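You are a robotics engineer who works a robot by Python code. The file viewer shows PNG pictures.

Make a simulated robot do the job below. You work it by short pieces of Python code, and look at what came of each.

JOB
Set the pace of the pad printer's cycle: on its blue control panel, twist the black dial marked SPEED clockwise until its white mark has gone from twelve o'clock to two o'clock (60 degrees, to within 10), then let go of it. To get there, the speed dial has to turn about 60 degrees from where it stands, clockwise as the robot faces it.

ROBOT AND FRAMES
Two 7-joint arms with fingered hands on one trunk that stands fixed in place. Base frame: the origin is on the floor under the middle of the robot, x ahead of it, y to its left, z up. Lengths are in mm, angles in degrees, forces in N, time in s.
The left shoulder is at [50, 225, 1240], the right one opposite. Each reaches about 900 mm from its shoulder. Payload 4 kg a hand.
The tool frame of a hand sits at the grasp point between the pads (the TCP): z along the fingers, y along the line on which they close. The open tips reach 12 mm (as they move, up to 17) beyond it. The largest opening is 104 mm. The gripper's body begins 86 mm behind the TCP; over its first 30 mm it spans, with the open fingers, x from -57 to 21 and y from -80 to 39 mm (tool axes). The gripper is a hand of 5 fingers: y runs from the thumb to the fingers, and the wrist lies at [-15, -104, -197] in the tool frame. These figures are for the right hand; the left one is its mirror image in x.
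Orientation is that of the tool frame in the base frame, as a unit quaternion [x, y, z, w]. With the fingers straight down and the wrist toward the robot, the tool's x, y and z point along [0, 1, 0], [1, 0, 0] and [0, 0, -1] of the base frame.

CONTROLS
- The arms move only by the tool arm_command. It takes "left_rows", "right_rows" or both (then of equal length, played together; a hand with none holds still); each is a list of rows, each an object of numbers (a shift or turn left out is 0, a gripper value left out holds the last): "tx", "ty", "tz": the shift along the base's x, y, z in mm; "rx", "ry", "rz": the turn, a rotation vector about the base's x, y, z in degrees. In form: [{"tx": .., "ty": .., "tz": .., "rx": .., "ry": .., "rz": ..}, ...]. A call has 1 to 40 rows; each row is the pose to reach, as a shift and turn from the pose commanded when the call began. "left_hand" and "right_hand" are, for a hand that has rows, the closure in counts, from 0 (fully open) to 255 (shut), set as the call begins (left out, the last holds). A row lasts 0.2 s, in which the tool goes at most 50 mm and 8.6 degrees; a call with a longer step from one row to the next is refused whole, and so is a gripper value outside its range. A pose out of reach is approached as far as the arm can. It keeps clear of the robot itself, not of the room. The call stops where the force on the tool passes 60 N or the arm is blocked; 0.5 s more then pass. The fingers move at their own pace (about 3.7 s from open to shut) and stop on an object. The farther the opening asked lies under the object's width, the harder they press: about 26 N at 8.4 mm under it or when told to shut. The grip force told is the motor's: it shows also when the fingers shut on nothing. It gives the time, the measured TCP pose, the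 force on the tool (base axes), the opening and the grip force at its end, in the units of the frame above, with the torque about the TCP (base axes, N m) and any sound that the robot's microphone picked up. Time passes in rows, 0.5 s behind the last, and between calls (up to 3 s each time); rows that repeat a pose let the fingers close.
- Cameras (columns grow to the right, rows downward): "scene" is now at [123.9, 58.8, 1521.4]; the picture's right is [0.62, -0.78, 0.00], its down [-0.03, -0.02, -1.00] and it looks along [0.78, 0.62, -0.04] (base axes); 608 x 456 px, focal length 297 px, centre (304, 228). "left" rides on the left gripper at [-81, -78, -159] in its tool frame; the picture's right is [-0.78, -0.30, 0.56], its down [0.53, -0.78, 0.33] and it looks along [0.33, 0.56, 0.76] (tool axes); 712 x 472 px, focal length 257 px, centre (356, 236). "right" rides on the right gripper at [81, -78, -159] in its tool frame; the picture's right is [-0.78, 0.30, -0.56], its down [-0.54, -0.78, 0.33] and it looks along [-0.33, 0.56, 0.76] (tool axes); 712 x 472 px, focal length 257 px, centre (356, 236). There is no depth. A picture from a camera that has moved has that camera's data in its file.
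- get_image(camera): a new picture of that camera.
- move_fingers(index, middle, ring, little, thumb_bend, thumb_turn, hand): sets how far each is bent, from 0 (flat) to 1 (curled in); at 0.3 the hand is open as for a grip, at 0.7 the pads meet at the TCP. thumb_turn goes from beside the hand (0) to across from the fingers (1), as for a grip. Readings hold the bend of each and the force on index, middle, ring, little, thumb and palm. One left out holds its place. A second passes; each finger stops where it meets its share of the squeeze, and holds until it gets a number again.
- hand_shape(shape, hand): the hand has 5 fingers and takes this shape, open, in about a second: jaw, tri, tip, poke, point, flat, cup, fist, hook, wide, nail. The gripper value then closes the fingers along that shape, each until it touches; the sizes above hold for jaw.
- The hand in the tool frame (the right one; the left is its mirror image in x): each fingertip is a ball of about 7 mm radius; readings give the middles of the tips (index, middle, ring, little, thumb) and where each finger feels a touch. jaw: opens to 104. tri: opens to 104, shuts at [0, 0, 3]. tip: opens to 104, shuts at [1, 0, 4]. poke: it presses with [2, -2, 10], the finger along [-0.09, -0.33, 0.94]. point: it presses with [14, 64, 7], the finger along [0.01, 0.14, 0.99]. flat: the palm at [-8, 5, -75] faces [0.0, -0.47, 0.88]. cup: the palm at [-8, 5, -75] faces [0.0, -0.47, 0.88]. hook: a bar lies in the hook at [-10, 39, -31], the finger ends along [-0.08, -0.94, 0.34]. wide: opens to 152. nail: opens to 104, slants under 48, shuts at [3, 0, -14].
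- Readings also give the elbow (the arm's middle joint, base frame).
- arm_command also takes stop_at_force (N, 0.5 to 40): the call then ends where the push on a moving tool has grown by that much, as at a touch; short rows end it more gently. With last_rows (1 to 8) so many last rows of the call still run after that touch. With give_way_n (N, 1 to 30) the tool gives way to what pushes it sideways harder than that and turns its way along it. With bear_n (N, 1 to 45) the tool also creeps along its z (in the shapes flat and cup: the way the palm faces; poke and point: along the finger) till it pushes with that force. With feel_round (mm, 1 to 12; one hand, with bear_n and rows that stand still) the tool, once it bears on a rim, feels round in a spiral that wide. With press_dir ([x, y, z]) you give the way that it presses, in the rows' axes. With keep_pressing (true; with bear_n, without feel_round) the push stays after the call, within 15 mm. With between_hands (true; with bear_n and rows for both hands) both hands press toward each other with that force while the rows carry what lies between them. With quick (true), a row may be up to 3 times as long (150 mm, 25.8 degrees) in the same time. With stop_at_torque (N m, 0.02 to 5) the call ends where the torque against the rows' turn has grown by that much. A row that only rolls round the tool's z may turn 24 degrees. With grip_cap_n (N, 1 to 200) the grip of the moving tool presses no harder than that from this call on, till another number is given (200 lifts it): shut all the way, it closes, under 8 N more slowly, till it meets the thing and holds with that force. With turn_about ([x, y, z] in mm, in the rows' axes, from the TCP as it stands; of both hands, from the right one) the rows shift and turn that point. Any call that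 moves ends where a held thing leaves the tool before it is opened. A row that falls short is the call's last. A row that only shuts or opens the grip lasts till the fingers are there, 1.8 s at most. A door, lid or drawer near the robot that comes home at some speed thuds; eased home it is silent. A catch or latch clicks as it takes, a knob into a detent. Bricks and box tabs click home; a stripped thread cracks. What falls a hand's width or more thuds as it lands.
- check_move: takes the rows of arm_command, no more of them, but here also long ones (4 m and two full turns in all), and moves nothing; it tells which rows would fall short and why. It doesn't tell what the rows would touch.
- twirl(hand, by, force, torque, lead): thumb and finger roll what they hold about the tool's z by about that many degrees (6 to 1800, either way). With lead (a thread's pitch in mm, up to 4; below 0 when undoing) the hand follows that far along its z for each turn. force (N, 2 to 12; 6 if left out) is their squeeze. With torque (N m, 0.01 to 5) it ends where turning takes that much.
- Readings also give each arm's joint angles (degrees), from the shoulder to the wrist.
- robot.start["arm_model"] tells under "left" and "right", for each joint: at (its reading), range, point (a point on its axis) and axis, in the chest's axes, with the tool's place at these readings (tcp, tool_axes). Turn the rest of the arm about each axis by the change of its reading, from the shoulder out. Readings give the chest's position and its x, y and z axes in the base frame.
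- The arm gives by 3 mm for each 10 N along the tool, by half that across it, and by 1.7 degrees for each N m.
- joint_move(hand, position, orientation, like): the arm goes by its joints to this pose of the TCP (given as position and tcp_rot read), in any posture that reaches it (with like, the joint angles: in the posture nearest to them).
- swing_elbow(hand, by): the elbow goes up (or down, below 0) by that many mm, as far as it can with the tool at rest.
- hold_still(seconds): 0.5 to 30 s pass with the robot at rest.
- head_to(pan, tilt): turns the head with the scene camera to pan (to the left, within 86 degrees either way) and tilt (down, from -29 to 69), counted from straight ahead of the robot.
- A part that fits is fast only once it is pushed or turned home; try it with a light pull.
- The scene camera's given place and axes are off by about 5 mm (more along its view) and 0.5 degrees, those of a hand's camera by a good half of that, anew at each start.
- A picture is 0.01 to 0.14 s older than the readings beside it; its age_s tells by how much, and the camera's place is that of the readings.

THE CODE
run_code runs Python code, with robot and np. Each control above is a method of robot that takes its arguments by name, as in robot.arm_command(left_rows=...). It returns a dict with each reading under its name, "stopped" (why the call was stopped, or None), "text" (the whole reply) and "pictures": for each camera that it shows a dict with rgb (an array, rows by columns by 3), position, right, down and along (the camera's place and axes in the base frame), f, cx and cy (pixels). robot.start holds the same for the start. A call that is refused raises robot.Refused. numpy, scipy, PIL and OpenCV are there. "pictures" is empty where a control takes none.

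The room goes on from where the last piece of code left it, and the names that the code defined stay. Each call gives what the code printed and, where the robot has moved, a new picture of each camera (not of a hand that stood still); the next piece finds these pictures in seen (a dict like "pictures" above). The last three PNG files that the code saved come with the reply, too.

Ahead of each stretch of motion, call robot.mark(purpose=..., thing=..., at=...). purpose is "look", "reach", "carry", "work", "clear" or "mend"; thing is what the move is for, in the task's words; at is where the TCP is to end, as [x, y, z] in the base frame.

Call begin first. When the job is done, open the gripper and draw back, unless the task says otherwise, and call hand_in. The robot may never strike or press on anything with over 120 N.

Request:
begin()

```text
The code runs in /workdir/runs/start0.
t: 0.0
left_position: [371.9, 377.4, 1438.9]
left_tcp_rot: [0.516, 0.856, 0.0, 0.0]
left_force: [0.3, 0.1, -0.3]
left_moment: [-0.04, -0.01, -0.02]
left_finger_gap: 103.5
left_grip_force: 0.1
left_shape: jaw
left_bend: [0.3, 0.3, 0.3, 0.3, 0.3, 0.97]
left_finger forces: [0.0, 0.0, 0.1, 0.0, 0.0, 0.1]
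left_fingertips: [[-5.5, 58.1, 3.2], [10.9, 58.2, 4.2], [27.7, 59.7, -0.3], [43.5, 56.4, -18.6], [0.0, -59.0, 1.8]]
left_joint angles: [10.7, 130.1, 33.0, 99.9, 112.2, -95.1, 51.0]
left_elbow: [21.2, 485.8, 1472.4]
right_position: [390.4, 0.7, 1505.5]
right_tcp_rot: [0.518, 0.856, 0.001, -0.001]
right_force: [-0.2, 0.3, 1.0]
right_moment: [0.01, 0.04, 0.0]
right_finger_gap: 104.0
right_grip_force: 0.1
right_shape: jaw
right_bend: [0.3, 0.3, 0.3, 0.3, 0.3, 0.97]
right_finger forces: [0.1, 0.1, 0.0, 0.0, 0.0, 0.0]
right_fingertips: [[5.8, 58.0, 2.9], [-11.3, 59.0, 4.1], [-27.3, 58.5, 0.0], [-42.9, 57.0, -18.1], [0.4, -59.1, 1.9]]
right_joint angles: [132.9, 15.9, -60.6, 77.9, 99.9, -108.0, 45.6]
right_elbow: [293.1, -304.0, 1479.1]
chest position: [0.1, 0.7, 1239.4]
chest axes: [[1.0, 0.0, 0.0], [0.0, 1.0, 0.0], [0.0, 0.0, 1.0]]
head pan, tilt: [38.5, 2.2]
at 0 s; pictures: scene, right, left
```

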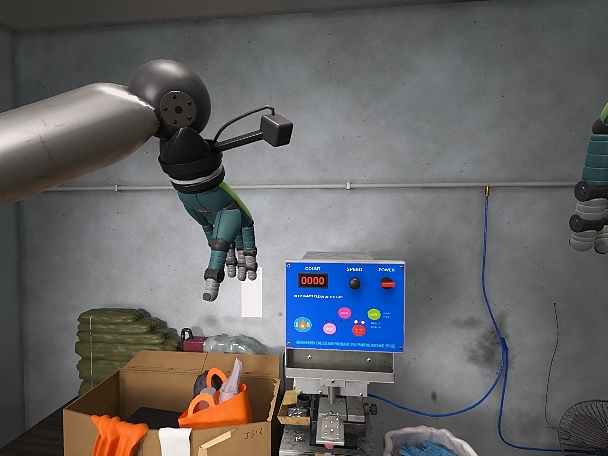

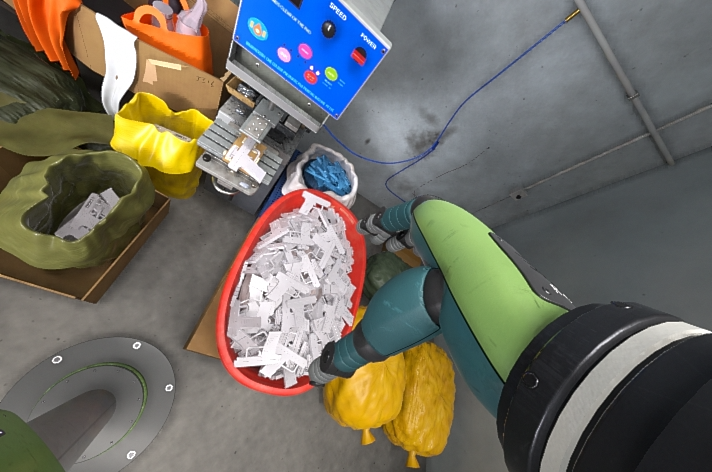

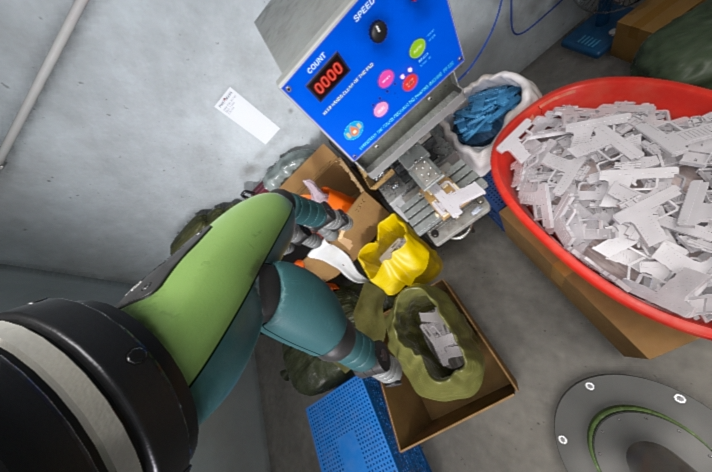

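```python
from PIL import Image
import cv2
P=robot.start['pictures']
for k,v in P.items():
    print(k,{a:(np.round(b,4).tolist() if a!='rgb' else b.shape) for a,b in v.items()})
print(robot.start['arm_model'])
print([k for k in robot.start])
def crop(pic,box,s,name):
    im=Image.fromarray(pic['rgb']).crop(box)
    im=im.resize((im.width*s,im.height*s),Image.BICUBIC); im.save(name)
crop(P['scene'],(275,245,415,365),8,'s.png')
crop(P['right'],(220,0,400,130),6,'r.png')
crop(P['left'],(270,0,480,170),5,'l.png')
```

```text
scene {'position': [123.9, 58.8, 1521.4], 'right': [0.6222, -0.7829, 0.0], 'down': [-0.0295, -0.0235, -0.9993], 'along': [0.7823, 0.6217, -0.0377], 'f': 296.6, 'cx': 304.0, 'cy': 228.0, 'age_s': 0.021, 'rgb': (456, 608, 3)}
right {'position': [284.5, 36.0, 1665.7], 'right': [0.6232, -0.5515, 0.5545], 'down': [-0.4409, -0.8334, -0.3335], 'along': [0.646, -0.0366, -0.7625], 'f': 256.8, 'cx': 356.0, 'cy': 236.0, 'age_s': 0.029, 'rgb': (472, 712, 3)}
left {'position': [340.4, 269.9, 1596.6], 'right': [0.0986, -0.8247, -0.557], 'down': [-0.9355, 0.1142, -0.3346], 'along': [0.3395, 0.554, -0.7602], 'f': 256.8, 'cx': 356.0, 'cy': 236.0, 'age_s': 0.048, 'rgb': (472, 712, 3)}
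{'left': {'at': [10.74, 130.14, 32.99, 99.9, 112.23, -95.05, 51.0], 'range': [[-66.0, 170.0], [-23.0, 147.0], [-147.0, 147.0], [2.0, 144.0], [-164.0, 164.0], [-115.0, 115.0], [-172.0, 172.0]], 'point': [[50.0, 155.0, 0.0], [50.0, 225.0, 0.0], [37.4, 305.3, 66.5], [22.9, 485.6, 233.0], [102.9, 449.0, 294.7], [272.6, 341.9, 395.2], [301.9, 357.3, 351.3]], 'axis': [[0.0, -1.0, 0.0], [0.9825, 0.0, 0.1863], [0.1201, -0.7645, -0.6333], [0.6545, 0.5406, -0.5285], [-0.756, 0.4772, -0.448], [-0.2569, -0.8459, -0.4675], [-0.5331, -0.2794, 0.7985]], 'slides': [False, False, False, False, False, False, False], 'tcp': [372.1, 377.1, 198.0], 'tool_axes': [[-0.4648, 0.8854, -0.0005], [0.8854, 0.4648, 0.0002], [0.0004, -0.0003, -1.0]]}, 'right': {'at': [132.86, 15.94, -60.59, 77.94, 99.86, -107.97, 45.56], 'range': [[-66.0, 170.0], [-23.0, 147.0], [-147.0, 147.0], [2.0, 144.0], [-164.0, 164.0], [-115.0, 115.0], [-172.0, 172.0]], 'point': [[50.0, -155.0, 0.0], [50.0, -225.0, 0.0], [124.0, -253.8, 68.7], [293.5, -304.4, 239.4], [307.1, -232.8, 318.4], [305.4, -61.9, 463.8], [334.7, -46.5, 419.8]], 'axis': [[0.0, -1.0, 0.0], [0.6802, 0.0, -0.733], [0.7048, -0.2747, 0.654], [-0.6914, -0.4722, 0.5468], [-0.0078, 0.7617, 0.6479], [0.8302, -0.3562, 0.4288], [0.5326, 0.2798, -0.7988]], 'slides': [False, False, False, False, False, False, False], 'tcp': [390.8, 0.0, 266.5], 'tool_axes': [[-0.4637, 0.886, 0.0011], [0.886, 0.4637, -0.0002], [-0.0007, 0.0009, -1.0]]}}
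['stopped', 'text', 't', 'left_position', 'left_tcp_rot', 'left_force', 'left_moment', 'left_finger_gap', 'left_grip_force', 'left_shape', 'left_bend', 'left_finger forces', 'left_fingertips', 'left_joint angles', 'left_elbow', 'right_position', 'right_tcp_rot', 'right_force', 'right_moment', 'right_finger_gap', 'right_grip_force', 'right_shape', 'right_bend', 'right_finger forces', 'right_fingertips', 'right_joint angles', 'right_elbow', 'chest position', 'chest axes', 'head pan, tilt', 'pictures', 'arm_model']
at 0 s; pictures: s.png, r.png, l.png
```

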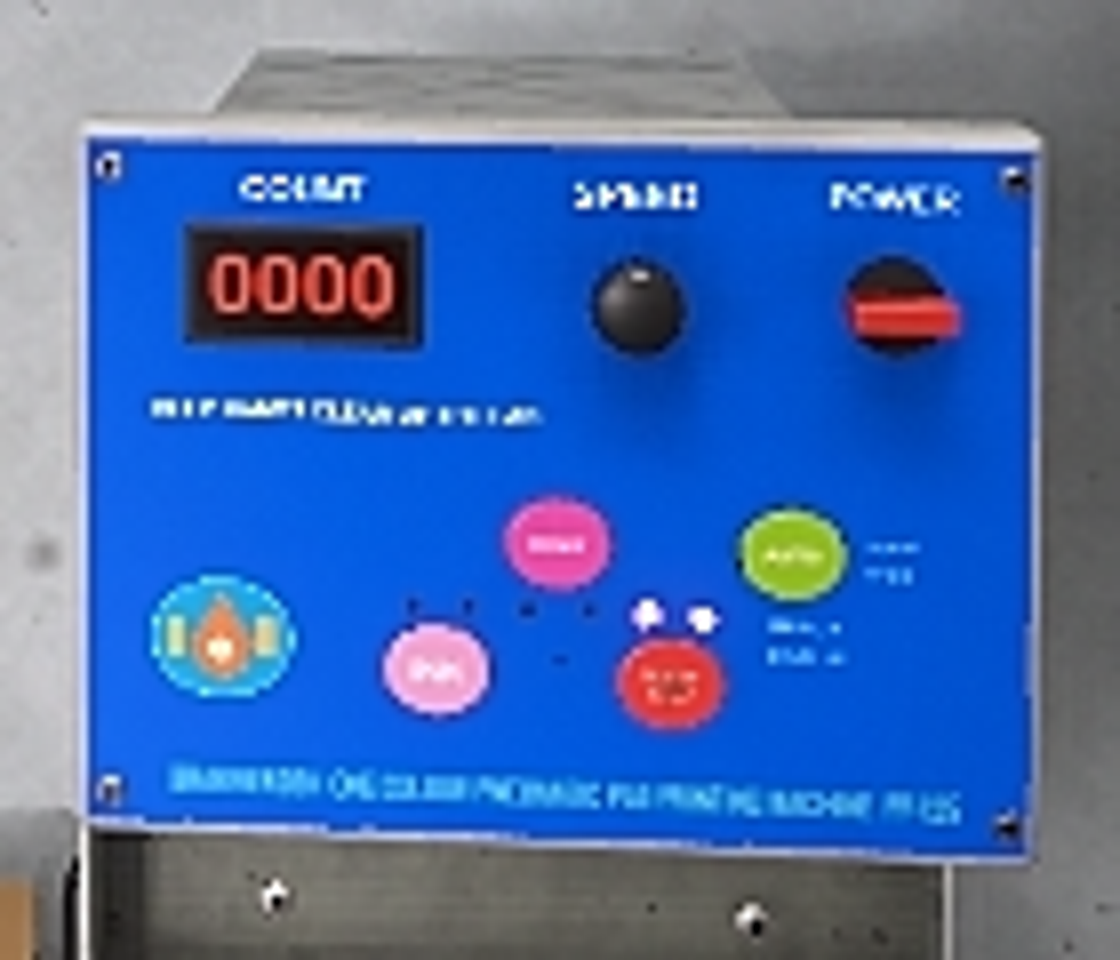

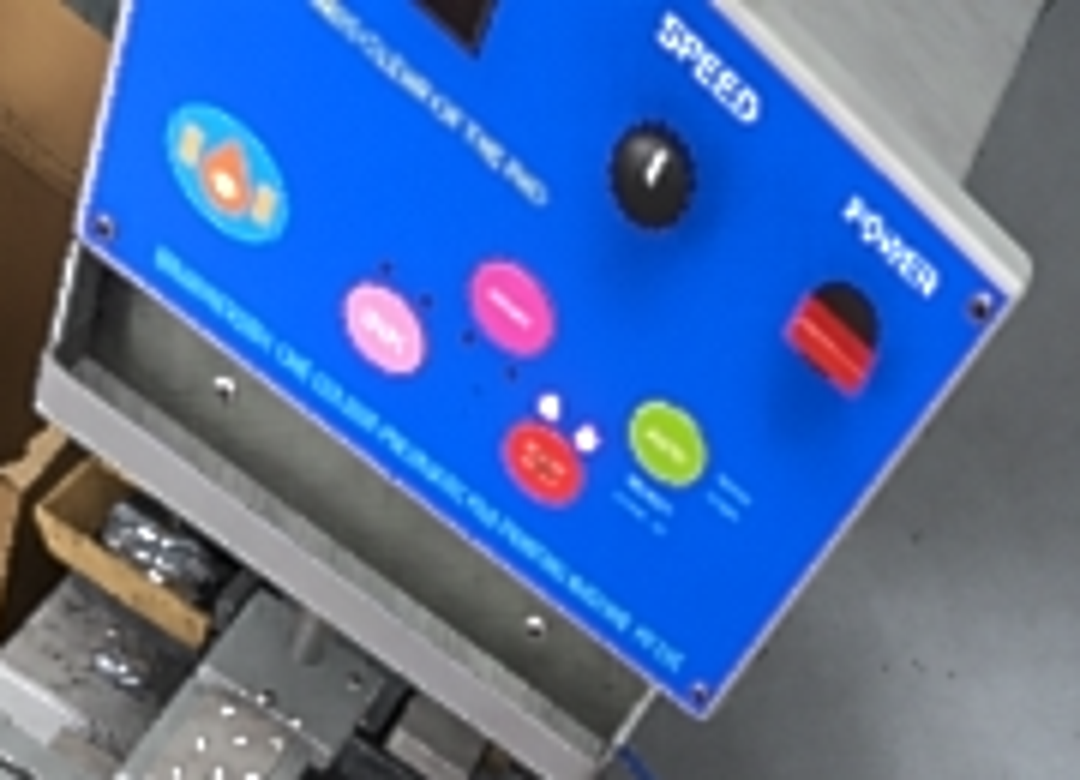

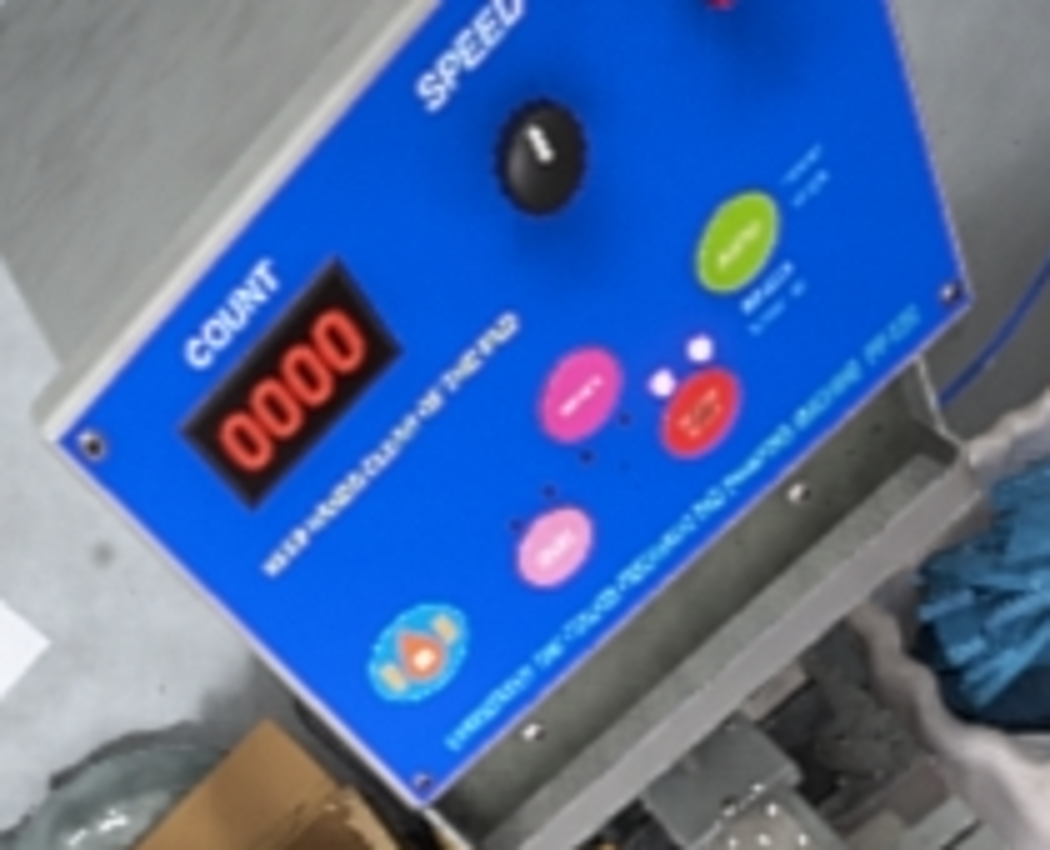

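```python
def ray(p,u,v):
    d=np.array(p['along'])+np.array(p['right'])*(u-p['cx'])/p['f']+np.array(p['down'])*(v-p['cy'])/p['f']
    return np.array(p['position'],float),d/np.linalg.norm(d)
def proj(p,X):
    d=np.array(X)-np.array(p['position']); z=d@np.array(p['along'])
    return np.stack([p['cx']+p['f']*(d@np.array(p['right']))/z,p['cy']+p['f']*(d@np.array(p['down']))/z],-1)
def tri(rs):
    A=sum(np.eye(3)-np.outer(d,d) for o,d in rs); b=sum((np.eye(3)-np.outer(d,d))@o for o,d in rs)
    X=np.linalg.solve(A,b); return X,[np.linalg.norm(np.cross(X-o,d)) for o,d in rs]
C={'scene':(275,245,8),'right':(220,0,6),'left':(270,0,5)}
F={'TL':{'scene':(108,166),'left':(92,444)},
'TR':{'scene':(1015,181),'right':(981,306)},
'BL':{'scene':(110,789),'right':(103,227),'left':(423,782)},
'BR':{'scene':(1007,828),'right':(699,694),'left':(951,292)},
'reset':{'scene':(557,543),'right':(511,307),'left':(581,394)},
'auto':{'scene':(793,554),'right':(667,443),'left':(738,242)},
'pink':{'scene':(436,669),'right':(384,328),'left':(555,546)},
'red':{'scene':(670,684),'right':(543,463),'left':(701,412)},
'logo':{'scene':(222,636),'right':(228,172),'left':(418,652)},
'led1':{'scene':(648,613),'right':(550,406),'left':(663,383)},
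'led2':{'scene':(703,619),'right':(587,438),'left':(700,349)},
'dial':{'scene':(638,306),'right':(652,175),'left':(541,157)},
'mark':{'scene':(640,274),'right':(655,167),'left':(539,143)},
'power':{'scene':(905,317),'right':(826,350)},
}
uv={k:{c:(C[c][0]+x/C[c][2],C[c][1]+y/C[c][2]) for c,(x,y) in f.items()} for k,f in F.items()}
X={}
for k,f in uv.items():
    X[k],e=tri([ray(P[c],*q) for c,q in f.items()]); print(k,X[k].round(1),np.round(e,1))
pts=np.array([X[k] for k in ['TL','TR','BL','BR','reset','auto','pink','red','logo']])
c0=pts.mean(0); U,S,Vt=np.linalg.svd(pts-c0); n=Vt[2]*np.sign(-Vt[2][0]); print(c0,n,S)
for k in X: print(k,round((X[k]-c0)@n,1))
print(X['TR']-X['TL'],X['BR']-X['BL'],X['TL']-X['BL'],X['TR']-X['BR'])
crop(P['scene'],(343,272,367,296),36,'s.png')
crop(P['right'],(314,14,344,44),30,'r.png')
crop(P['left'],(360,13,396,49),25,'l.png')
```

```text
TL [ 782.9  639.4 1376.2] [1.6 1.6]
TR [ 914.7  346.6 1383.1] [1.9 1.9]
BL [ 761.4  622.  1152.4] [0.4 5.1 4.8]
BR [ 925.7  350.7 1157.2] [1.8 6.2 7.2]
reset [ 843.3  482.3 1251.3] [1.6 5.1 6. ]
auto [ 885.3  412.8 1251.1] [1.5 5.3 6.3]
pink [ 822.5  519.8 1203.3] [1.1 5.2 5.8]
red [ 865.2  449.2 1202.2] [1.6 5.4 6.3]
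logo [ 785.6  588.7 1209.9] [0.5 4.8 5.1]
led1 [ 859.9  455.6 1227.4] [1.1 5.3 5.9]
led2 [ 871.7  439.9 1225.7] [1.6 5.1 6.1]
dial [ 845.2  451.8 1339.7] [1.8 5.1 6.1]
mark [ 830.1  442.9 1352.5] [1.8 6.6 5.4]
power [ 871.   367.  1341.8] [1.6 1.6]
[ 842.96152529  490.15616642 1242.9749725 ] [-0.88246079 -0.46873481  0.03937799] [355.20235246 238.92342755  20.69294735]
TL -11.7
TR 9.5
BL 6.6
BR -11.1
reset 3.7
auto -0.8
pink 2.6
red -2.0
logo 3.1
led1 0.6
led2 -2.5
dial 19.8
mark 37.8
power 36.9
[ 131.81286206 -292.80680774    6.90182886] [ 164.29733105 -271.26204068    4.81856168] [ 21.48032113  17.43587481 223.82848833] [-11.00414786  -4.10889225 225.91175551]
at 0 s; pictures: s.png, r.png, l.png
```

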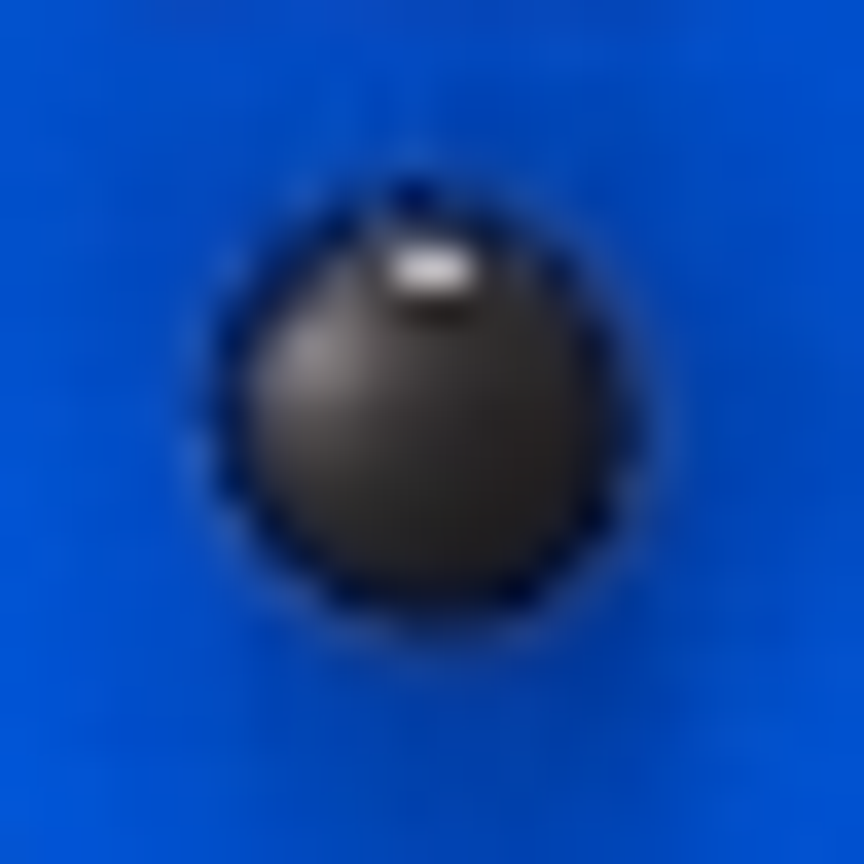

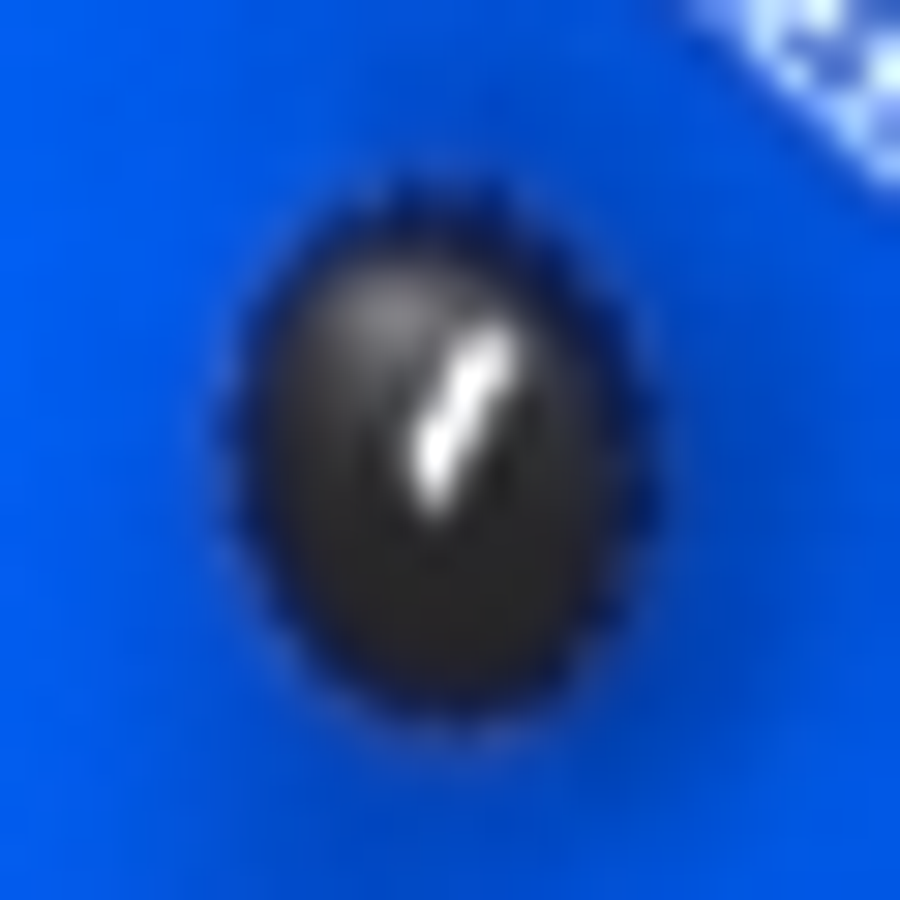

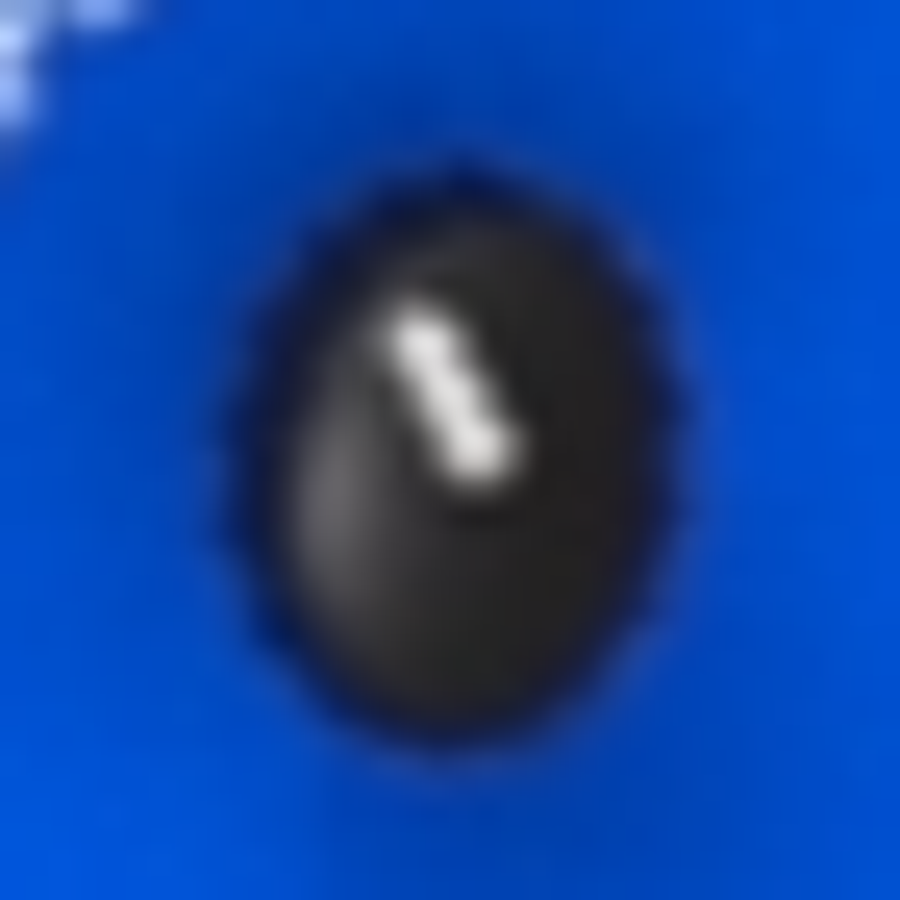

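```python
from scipy.optimize import least_squares
from scipy.spatial.transform import Rotation as R, Slerp
uv['dial']={'scene':(343+425/36,272+412/36),'right':(314+440/30,14+457/30),'left':(360+455/25,13+460/25)}
uv['mark']={'scene':(343+432/36,272+268/36),'right':(314+460/30,14+415/30),'left':(360+450/25,13+395/25)}
flat=['TL','TR','BL','BR','reset','auto','pink','red','logo','led1','led2']
keys=list(uv)
cams=['scene','right','left']
def adj(p,d):
    Rm=R.from_rotvec(np.radians(d[3:6])).as_matrix()
    q=dict(p); q['position']=np.array(p['position'])+d[:3]
    for a in('right','down','along'): q[a]=Rm@np.array(p[a])
    return q
def res(x,tiltsig):
    r=[]
    cp={c:adj(P[c],x[6*i:6*i+6]) for i,c in enumerate(cams)}
    for i,c in enumerate(cams):
        s=1 if c=='scene' else .6
        r+=list(x[6*i:6*i+3]/(4*s))+list(x[6*i+3:6*i+6]/(.4*s))
    yaw,tilt,d=x[18:21]
    nn=np.array([np.cos(yaw)*np.cos(tilt),np.sin(yaw)*np.cos(tilt),np.sin(tilt)])
    r.append(tilt/tiltsig)
    Y=dict(zip(keys,x[21:].reshape(-1,3)))
    for k in keys:
        for c,q in uv[k].items(): r+=list((proj(cp[c],Y[k])-q)/(.3 if k in flat or k=='dial' else 1.5))
        if k in flat: r.append((Y[k]@nn-d)/1.0)
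    r+= [(Y['TL'][2]-Y['TR'][2])/.5,(Y['BL'][2]-Y['BR'][2])/.5]
    return np.array(r)
x0=np.r_[np.zeros(18),.5,0,970,np.concatenate([X[k] for k in keys])]
for ts in (1,.001):
    s=least_squares(res,x0,args=(ts,),x_scale='jac'); x=s.x
    print('cost',s.cost,x[:18].round(2),np.degrees(x[18:20]),x[20])
    yaw,tilt,d=x[18:21]; nn=np.array([np.cos(yaw)*np.cos(tilt),np.sin(yaw)*np.cos(tilt),np.sin(tilt)])
    Y=dict(zip(keys,x[21:].reshape(-1,3)))
    cov=np.linalg.inv(s.jac.T@s.jac); sd=np.sqrt(np.diag(cov)); print(np.degrees(sd[18:20]))
    for i,k in enumerate(keys): print(k,Y[k].round(1),round(d-Y[k]@nn,1),sd[21+3*i:24+3*i].round(1))
```

```text
cost 6.427662992692782 [-0.05 -0.73  1.53  0.23 -0.12 -0.11  0.3   0.61  1.86  0.06 -0.3   0.12
 -0.28 -0.35 -2.41 -0.05  0.3  -0.1 ] [32.35502987  0.18696779] 962.4679047333361
[0.41820371 1.10413703]
TL [ 748.6  608.4 1388.7] -0.1 [7.7 7.6 4.2]
TR [ 914.6  346.4 1388.6] 0.0 [9.7 4.1 4.2]
BL [ 748.7  609.2 1166. ] 0.2 [7.5 7.5 7.1]
BR [ 915.2  347.1 1166. ] -0.2 [9.7 4.  7.1]
reset [ 832.8  475.8 1259.4] 0.2 [8.4 5.5 5.8]
auto [ 875.6  408.4 1258.2] 0.1 [9.  4.6 5.8]
pink [ 810.6  511.5 1213.6] 0.1 [8.2 6.1 6.4]
red [ 853.9  443.1 1211.5] 0.0 [8.7 5.1 6.4]
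logo [ 770.5  575.4 1223.1] -0.4 [7.7 7.  6.4]
led1 [ 849.4  449.9 1235.7] 0.1 [8.6 5.2 6.1]
led2 [ 859.8  433.9 1234.7] -0.1 [8.8 5.  6.1]
dial [ 836.4  446.6 1345.1] 12.5 [8.3 5.  4.6]
mark [ 824.9  439.9 1355.2] 25.8 [12.4  6.9  6.2]
power [ 872.2  367.4 1346.7] 24.6 [19.5  9.6  8.7]
cost 6.4419507111927965 [ 0.05 -0.66  1.41  0.23 -0.13 -0.11  0.29  0.57  1.87  0.06 -0.3   0.12
 -0.31 -0.34 -2.38 -0.05  0.3  -0.1 ] [3.23527802e+01 5.01256551e-04] 958.391646889919
[0.41806942 0.05721911]
TL [ 749.   608.7 1388.5] -0.1 [7.4 7.4 4.1]
TR [ 914.9  346.5 1388.4] 0.0 [9.5 4.  4.1]
BL [ 748.5  609.1 1166.1] 0.2 [7.3 7.5 7.1]
BR [ 914.9  347.  1166.1] -0.3 [9.6 4.  7.1]
reset [ 832.8  475.8 1259.4] 0.2 [8.4 5.5 5.8]
auto [ 875.6  408.4 1258.1] 0.2 [9.  4.6 5.8]
pink [ 810.5  511.4 1213.6] 0.1 [8.2 6.  6.4]
red [ 853.8  443.1 1211.5] 0.0 [8.7 5.1 6.4]
logo [ 770.4  575.4 1223.1] -0.4 [7.7 7.  6.3]
led1 [ 849.3  449.9 1235.7] 0.1 [8.6 5.2 6.1]
led2 [ 859.8  433.9 1234.7] -0.1 [8.8 5.  6.1]
dial [ 836.4  446.6 1345. ] 12.8 [8.3 5.  4.5]
mark [ 824.9  439.9 1355.1] 26.1 [12.4  6.9  6.2]
power [ 872.3  367.5 1346.6] 24.8 [19.5  9.6  8.7]
at 0 s; pictures: none, as the robot has not moved
```

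```python
D=Y['dial'].copy(); N=np.array([np.cos(yaw),np.sin(yaw),0.]); UP=np.array([0,0,1.]); LEFT=np.cross(UP,N)
def toolR(roll,N=N):
    L=np.cross(UP,N)
    return R.from_rotvec(N*np.radians(roll))*R.from_matrix(np.c_[L,UP,N])   # +roll = clockwise as seen from the robot
def row(p0,R0,p,Rt):
    t=np.array(p)-p0; r=np.degrees((Rt*R0.inv()).as_rotvec())
    return dict(zip(['tx','ty','tz','rx','ry','rz'],map(float,np.r_[t,r])))
p0=np.array(robot.start['left_position']); R0=R.from_quat(robot.start['left_tcp_rot'])
for r0 in (-90,-60,-45,-30,0):
    rows=[row(p0,R0,D-80*N,toolR(r0)),row(p0,R0,D-8*N,toolR(r0))]+[row(p0,R0,D-8*N,toolR(r0+a)) for a in (20,40,60,70)]+[row(p0,R0,D-120*N,toolR(r0+60))]
    print(r0,robot.check_move(left_rows=rows)['text'])
M=robot.start['arm_model']['left']; ch=np.array(robot.start['chest position'])
def fk(q):
    Rm=np.eye(3); t=np.zeros(3); pts=[]
    for i in range(7):
        p=np.array(M['point'][i]); a=np.array(M['axis'][i]); a/=np.linalg.norm(a)
        pts.append(Rm@p+t+ch)
        Ri=R.from_rotvec(a*np.radians(q[i]-M['at'][i])).as_matrix()
        t=t+Rm@(p-Ri@p); Rm=Rm@Ri
    return Rm@np.array(M['tcp'])+t+ch,R.from_matrix(Rm@np.array(M['tool_axes']).T),pts
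def ik(p,Rt,q0):
    def f(q):
        a,b,_=fk(q); return np.r_[a-p,300*(b*Rt.inv()).as_rotvec(),.02*(q-q0)]
    lo,hi=np.array(M['range']).T
    s=least_squares(f,q0,bounds=(lo,hi)); return s.x,np.linalg.norm(s.fun[:6])
for r0 in (-60,-45,-30):
    q=np.array(M['at']); sl=Slerp([0,1],R.concatenate([R0,toolR(r0)]))
    print('roll',r0)
    for i,u in enumerate(np.linspace(0,1,21)):
        q,e=ik(p0+(D-80*N-p0)*u,sl(u),q)
        if i%5==0: print(q.round(0),round(e,1),fk(q)[2][3].round(0))
    for a in (0,20,40,60):
        q,e=ik(D-8*N,toolR(r0+a),q); print(a,q.round(0),round(e,1),fk(q)[2][3].round(0),fk(q)[2][5].round(0))
```

```text
-90 left hand would fall short: row 1, 2, 3, 4, 5, 6, 7 (row 1: joint 1, 2, 7 at its end (1 is at the shoulder); short by 37.0 mm and 11.0 degrees; another posture of the arm reaches the last pose)
left fingertips at the last pose, as now bent (base frame): [[725.0, 404.0, 1397.0], [718.0, 417.0, 1390.0], [706.0, 428.0, 1382.0], [684.0, 427.0, 1372.0], [753.0, 358.0, 1293.0]]
-60 left hand would fall short: row 1, 2, 3, 4, 5, 6 (row 1: joint 1, 2 at its end (1 is at the shoulder); short by 23.0 mm and 6.0 degrees; another posture of the arm reaches the last pose)
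left fingertips at the last pose, as now bent (base frame): [[741.0, 379.0, 1402.0], [733.0, 393.0, 1403.0], [720.0, 406.0, 1404.0], [696.0, 408.0, 1401.0], [737.0, 383.0, 1285.0]]
-45 left hand would fall short: row 1, 2, 3, 4, 5 (row 1: joint 1, 2 at its end (1 is at the shoulder); short by 16.0 mm and 4.0 degrees; another posture of the arm reaches the last pose)
left fingertips at the last pose, as now bent (base frame): [[749.0, 366.0, 1399.0], [741.0, 380.0, 1404.0], [729.0, 392.0, 1409.0], [705.0, 394.0, 1410.0], [729.0, 396.0, 1287.0]]
-30 left hand would fall short: row 1, 2, 3, 4 (row 1: joint 1, 2 at its end (1 is at the shoulder); short by 5.0 mm and 1.0 degrees; another posture of the arm reaches the last pose)
left fingertips at the last pose, as now bent (base frame): [[756.0, 355.0, 1391.0], [749.0, 367.0, 1401.0], [738.0, 377.0, 1410.0], [715.0, 379.0, 1415.0], [721.0, 408.0, 1293.0]]
0 left hand would fall short: row 2, 3 (row 2: joint 1, 2 at its end (1 is at the shoulder); short by 20.0 mm and 0.0 degrees; another posture of the arm reaches the last pose)
left fingertips at the last pose, as now bent (base frame): [[766.0, 339.0, 1368.0], [763.0, 346.0, 1383.0], [756.0, 350.0, 1398.0], [734.0, 348.0, 1410.0], [710.0, 426.0, 1315.0]]
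roll -60
[ 11. 130.  33. 100. 112. -95.  51.] 0.0 [  23.  485. 1474.]
[  6. 130.  29. 110.  89. -76.  80.] 0.0 [  42.  489. 1471.]
[ -9. 135.  27. 113.  57. -72. 122.] 0.0 [ 109.  468. 1486.]
[-34. 146.  30. 101.  36. -84. 158.] 0.0 [ 229.  412. 1476.]
[-66. 147.  56.  74.  10. -97. 165.] 29.7 [ 331.  402. 1352.]
0 [-66. 147.  52.  65.  11. -84. 167.] 61.6 [ 331.  403. 1351.] [ 639.  297. 1295.]
20 [-66. 147.  47.  65.   2. -81. 156.] 49.2 [ 331.  404. 1350.] [ 639.  312. 1273.]
40 [-66. 147.  43.  64.  -7. -76. 145.] 32.6 [ 331.  405. 1348.] [ 640.  331. 1256.]
60 [-66. 147.  39.  61. -16. -69. 135.] 12.9 [ 331.  406. 1347.] [ 642.  354. 1247.]
roll -45
[ 11. 130.  33. 100. 112. -95.  51.] 0.0 [  23.  485. 1474.]
[  6. 130.  29. 110.  88. -76.  77.] 0.0 [  43.  489. 1471.]
[ -9. 134.  27. 114.  54. -71. 115.] 0.0 [ 108.  471. 1483.]
[-34. 144.  29. 102.  29. -84. 149.] 0.0 [ 226.  421. 1471.]
[-66. 147.  52.  74.   3. -95. 156.] 19.8 [ 331.  403. 1351.]
0 [-66. 147.  49.  65.   4. -82. 158.] 52.7 [ 331.  404. 1350.] [ 639.  308. 1278.]
20 [-66. 147.  44.  64.  -5. -78. 148.] 37.1 [ 331.  405. 1349.] [ 640.  326. 1260.]
40 [-66. 147.  40.  62. -14. -71. 138.] 18.0 [ 331.  406. 1348.] [ 641.  348. 1249.]
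60 [-65. 147.  35.  60. -22. -63. 129.] 0.0 [ 329.  407. 1351.] [ 641.  372. 1248.]
roll -30
[ 11. 130.  33. 100. 112. -95.  51.] 0.0 [  23.  485. 1474.]
[  6. 130.  29. 110.  88. -76.  73.] 0.0 [  44.  489. 1471.]
[ -9. 133.  27. 115.  52. -70. 108.] 0.0 [ 107.  474. 1480.]
[-33. 142.  28. 104.  22. -81. 139.] 0.0 [ 221.  431. 1466.]
[-66. 147.  48.  74.  -4. -92. 147.] 7.0 [ 331.  404. 1350.]
0 [-66. 147.  45.  64.  -3. -79. 150.] 41.3 [ 331.  404. 1349.] [ 639.  321. 1264.]
20 [-66. 147.  41.  63. -12. -73. 140.] 23.0 [ 331.  405. 1348.] [ 641.  342. 1251.]
40 [-66. 147.  37.  60. -20. -65. 131.] 2.4 [ 331.  406. 1347.] [ 643.  365. 1246.]
60 [-60. 146.  29.  63. -27. -56. 124.] 0.0 [ 316.  412. 1370.] [ 628.  392. 1262.]
at 0 s; pictures: scene
```

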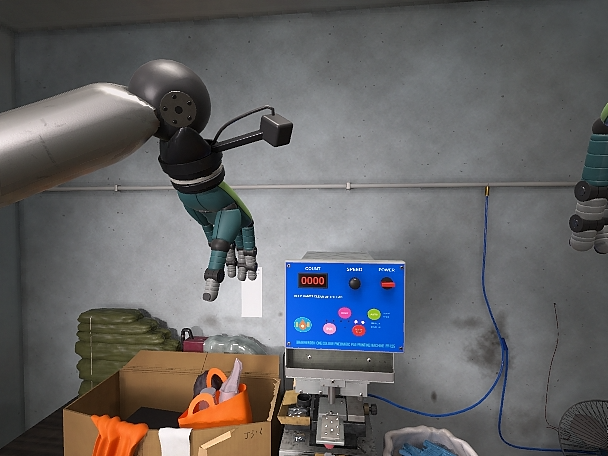

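```python
def ease(n):
    u=np.arange(1,n+1)/n; return u*u*(3-2*u)
def path(p0,R0,p1,R1,n):
    sl=Slerp([0,1],R.concatenate([R0,R1]))
    return [row(p0,R0,p0+(p1-p0)*u,sl(u)) for u in ease(n)]
for r0 in (15,25,35,45,60):
    rows=path(p0,R0,D-80*N,toolR(r0),20)+[row(p0,R0,D-40*N,toolR(r0))]+[row(p0,R0,D+5*N,toolR(r0+a)) for a in (0,10,20,30,40,50,60,70)]+[row(p0,R0,D-120*N,toolR(r0+60))]
    print(r0,robot.check_move(left_rows=rows)['text'])
for r0 in (30,45):
    q=np.array(M['at']); sl=Slerp([0,1],R.concatenate([R0,toolR(r0)]))
    print('roll',r0,np.degrees((toolR(r0)*R0.inv()).magnitude()))
    for i,u in enumerate(np.linspace(0,1,21)):
        q,e=ik(p0+(D-80*N-p0)*u,sl(u),q)
        if i%5==0: print(q.round(0),round(e,1),fk(q)[2][3].round(0),fk(q)[2][5].round(0))
    for a in (0,20,40,60):
        q,e=ik(D-8*N,toolR(r0+a),q); print(a,q.round(0),round(e,1),fk(q)[2][3].round(0),fk(q)[2][5].round(0))
```

```text
15 left hand would fall short: row 22 (row 22: joint 1, 2 at its end (1 is at the shoulder); short by 5.0 mm and 0.0 degrees; another posture of the arm reaches the last pose)
left fingertips at the last pose, as now bent (base frame): [[769.0, 335.0, 1353.0], [768.0, 338.0, 1370.0], [762.0, 339.0, 1387.0], [743.0, 335.0, 1400.0], [706.0, 431.0, 1329.0]]
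25 every row is in reach
left fingertips at the last pose, as now bent (base frame): [[769.0, 334.0, 1343.0], [770.0, 335.0, 1360.0], [766.0, 334.0, 1377.0], [748.0, 327.0, 1392.0], [705.0, 433.0, 1339.0]]
35 every row is in reach
left fingertips at the last pose, as now bent (base frame): [[768.0, 335.0, 1333.0], [771.0, 334.0, 1350.0], [769.0, 330.0, 1367.0], [752.0, 321.0, 1382.0], [705.0, 433.0, 1349.0]]
45 every row is in reach
left fingertips at the last pose, as now bent (base frame): [[767.0, 338.0, 1323.0], [771.0, 334.0, 1339.0], [770.0, 327.0, 1355.0], [755.0, 316.0, 1371.0], [706.0, 431.0, 1360.0]]
60 every row is in reach
left fingertips at the last pose, as now bent (base frame): [[763.0, 344.0, 1310.0], [769.0, 337.0, 1324.0], [770.0, 326.0, 1338.0], [757.0, 312.0, 1353.0], [710.0, 426.0, 1374.0]]
roll 30 92.78833183336064
[ 11. 130.  33. 100. 112. -95.  51.] 0.0 [  23.  485. 1474.] [ 273.  342. 1636.]
[  4. 131.  31. 109.  89. -75.  56.] 0.0 [  51.  485. 1476.] [ 318.  311. 1562.]
[ -8. 131.  28. 113.  53. -62.  73.] 0.0 [ 103.  482. 1472.] [ 379.  301. 1466.]
[-29. 133.  29. 107.  10. -60.  92.] 0.0 [ 184.  477. 1443.] [ 461.  316. 1362.]
[-52. 140.  30.  84. -25. -65. 112.] 0.0 [ 278.  443. 1394.] [ 567.  353. 1262.]
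0 [-61. 145.  31.  63. -28. -55. 122.] 0.0 [ 315.  417. 1366.] [ 628.  392. 1262.]
20 [-55. 146.  23.  64. -34. -44. 116.] 0.0 [ 301.  417. 1393.] [ 615.  413. 1289.]
40 [-50. 147.  18.  64. -43. -31. 112.] 0.0 [ 290.  411. 1415.] [ 608.  424. 1323.]
60 [-48. 147.  20.  62. -58. -15. 109.] 0.0 [ 283.  411. 1425.] [ 607.  425. 1360.]
roll 45 96.87507718749688
[ 11. 130.  33. 100. 112. -95.  51.] 0.0 [  23.  485. 1474.] [ 273.  342. 1636.]
[  3. 131.  31. 108.  89. -75.  52.] 0.0 [  53.  483. 1478.] [ 321.  310. 1564.]
[ -8. 131.  28. 112.  56. -60.  63.] 0.0 [ 103.  482. 1473.] [ 381.  304. 1473.]
[-28. 131.  30. 106.  13. -54.  78.] 0.0 [ 176.  484. 1440.] [ 458.  324. 1375.]
[-51. 135.  34.  85. -30. -52.  98.] 0.0 [ 259.  465. 1389.] [ 557.  370. 1282.]
0 [-60. 141.  36.  64. -37. -44. 111.] 0.0 [ 300.  437. 1366.] [ 618.  408. 1282.]
20 [-54. 142.  28.  64. -42. -31. 106.] 0.0 [ 288.  432. 1393.] [ 609.  422. 1314.]
40 [-49. 145.  24.  63. -52. -17. 103.] 0.0 [ 282.  422. 1414.] [ 607.  426. 1351.]
60 [-51. 143.  34.  59. -60.   3.  89.] 0.0 [ 281.  428. 1408.] [ 611.  419. 1387.]
at 0 s; pictures: scene
```

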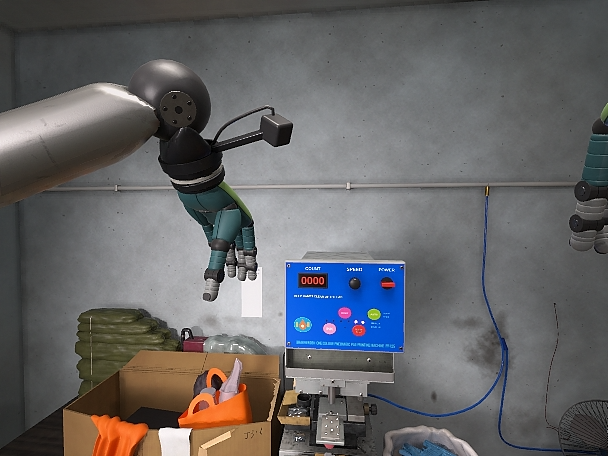

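```python
r0=35
pre=D-70*N
robot.mark(purpose='reach',thing='black dial marked SPEED',at=pre.round(1).tolist())
o=robot.hand_shape(shape='tri',hand='left')
o=robot.arm_command(left_rows=path(p0,R0,pre,toolR(r0),19),left_hand=105)
print(o['text'])
```

```text
t: 5.2
left_position: [778.3, 407.5, 1345.9]
left_tcp_rot: [0.51, 0.488, 0.695, 0.138]
left_force: [0.6, 0.0, 0.2]
left_moment: [0.02, -0.01, -0.02]
left_finger_gap: 60.8
left_grip_force: 0.1
left_shape: tri
left_bend: [0.47, 0.47, 0.95, 0.96, 0.47, 1.0]
left_finger forces: [0.0, 0.0, 0.0, 0.0, 0.1, 0.0]
left_fingertips: [[-7.3, 38.0, 3.7], [8.8, 38.2, 4.2], [25.0, -7.1, -55.3], [36.2, -9.1, -62.1], [0.5, -38.0, 2.9]]
left_joint angles: [-53.7, 138.5, 33.0, 81.3, -27.9, -59.2, 108.2]
left_elbow: [277.9, 448.5, 1385.0]
right_position: [390.4, 0.7, 1505.5]
right_tcp_rot: [0.518, 0.856, 0.001, -0.001]
right_force: [-0.2, -0.4, -0.5]
right_moment: [0.01, 0.02, 0.02]
right_finger_gap: 104.0
right_grip_force: 0.0
right_shape: jaw
right_bend: [0.3, 0.3, 0.3, 0.3, 0.3, 0.97]
right_finger forces: [0.1, 0.0, 0.0, 0.0, 0.0, 0.0]
right_fingertips: [[5.8, 58.0, 2.9], [-11.3, 59.0, 4.1], [-27.3, 58.5, 0.0], [-42.9, 57.0, -18.1], [0.4, -59.1, 1.9]]
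right_joint angles: [132.9, 15.9, -60.6, 77.9, 99.9, -108.0, 45.6]
right_elbow: [293.1, -304.0, 1479.1]
left joints allow a turn about the tool's z of: [60.0, -50.0]
chest position: [0.1, 0.7, 1239.4]
chest axes: [[1.0, 0.0, 0.0], [0.0, 1.0, 0.0], [0.0, 0.0, 1.0]]
head pan, tilt: [38.5, 2.2]
at 5 s; pictures: scene, left
```

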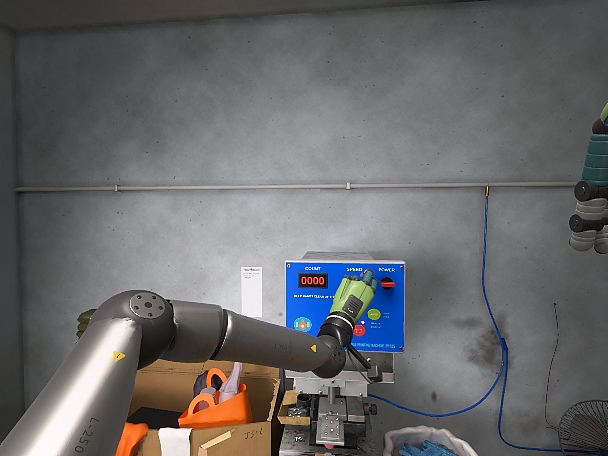

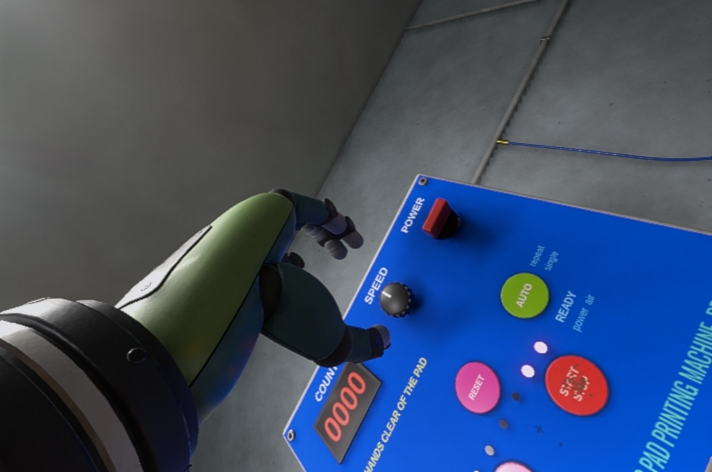

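```python
L1=seen['left']; S1=seen['scene']; o1=o
Rr=robot.get_image(camera='right')['pictures']['right']
print({a:b for a,b in L1.items() if a!='rgb'})
for k in keys: print(k,proj(L1,Y[k]).round(1))
crop(L1,(368,272,424,328),18,'l.png')
crop(L1,(270,160,630,472),3,'l2.png')
crop(Rr,(220,0,400,130),6,'r.png')
```

```text
{'position': array([ 657.2,  305.2, 1232.9]), 'right': array([ 0.7221, -0.0939, -0.6854]), 'down': array([-0.192 ,  0.9246, -0.329 ]), 'along': array([0.6646, 0.3692, 0.6496]), 'f': 256.8, 'cx': 356.0, 'cy': 236.0, 'age_s': 0.031}
TL [291.5 434.5]
TR [423.6 180.3]
BL [521.1 802.3]
BR [764.3 256. ]
reset [476.9 386.4]
auto [524.2 294.1]
pink [518.2 496. ]
red [576.1 384.2]
logo [452.1 588.3]
led1 [529.1 370.8]
led2 [542.3 347.4]
dial [397.3 298.6]
mark [382.3 291.7]
power [432.6 213.4]
at 5 s; pictures: l.png, l2.png, r.png
```

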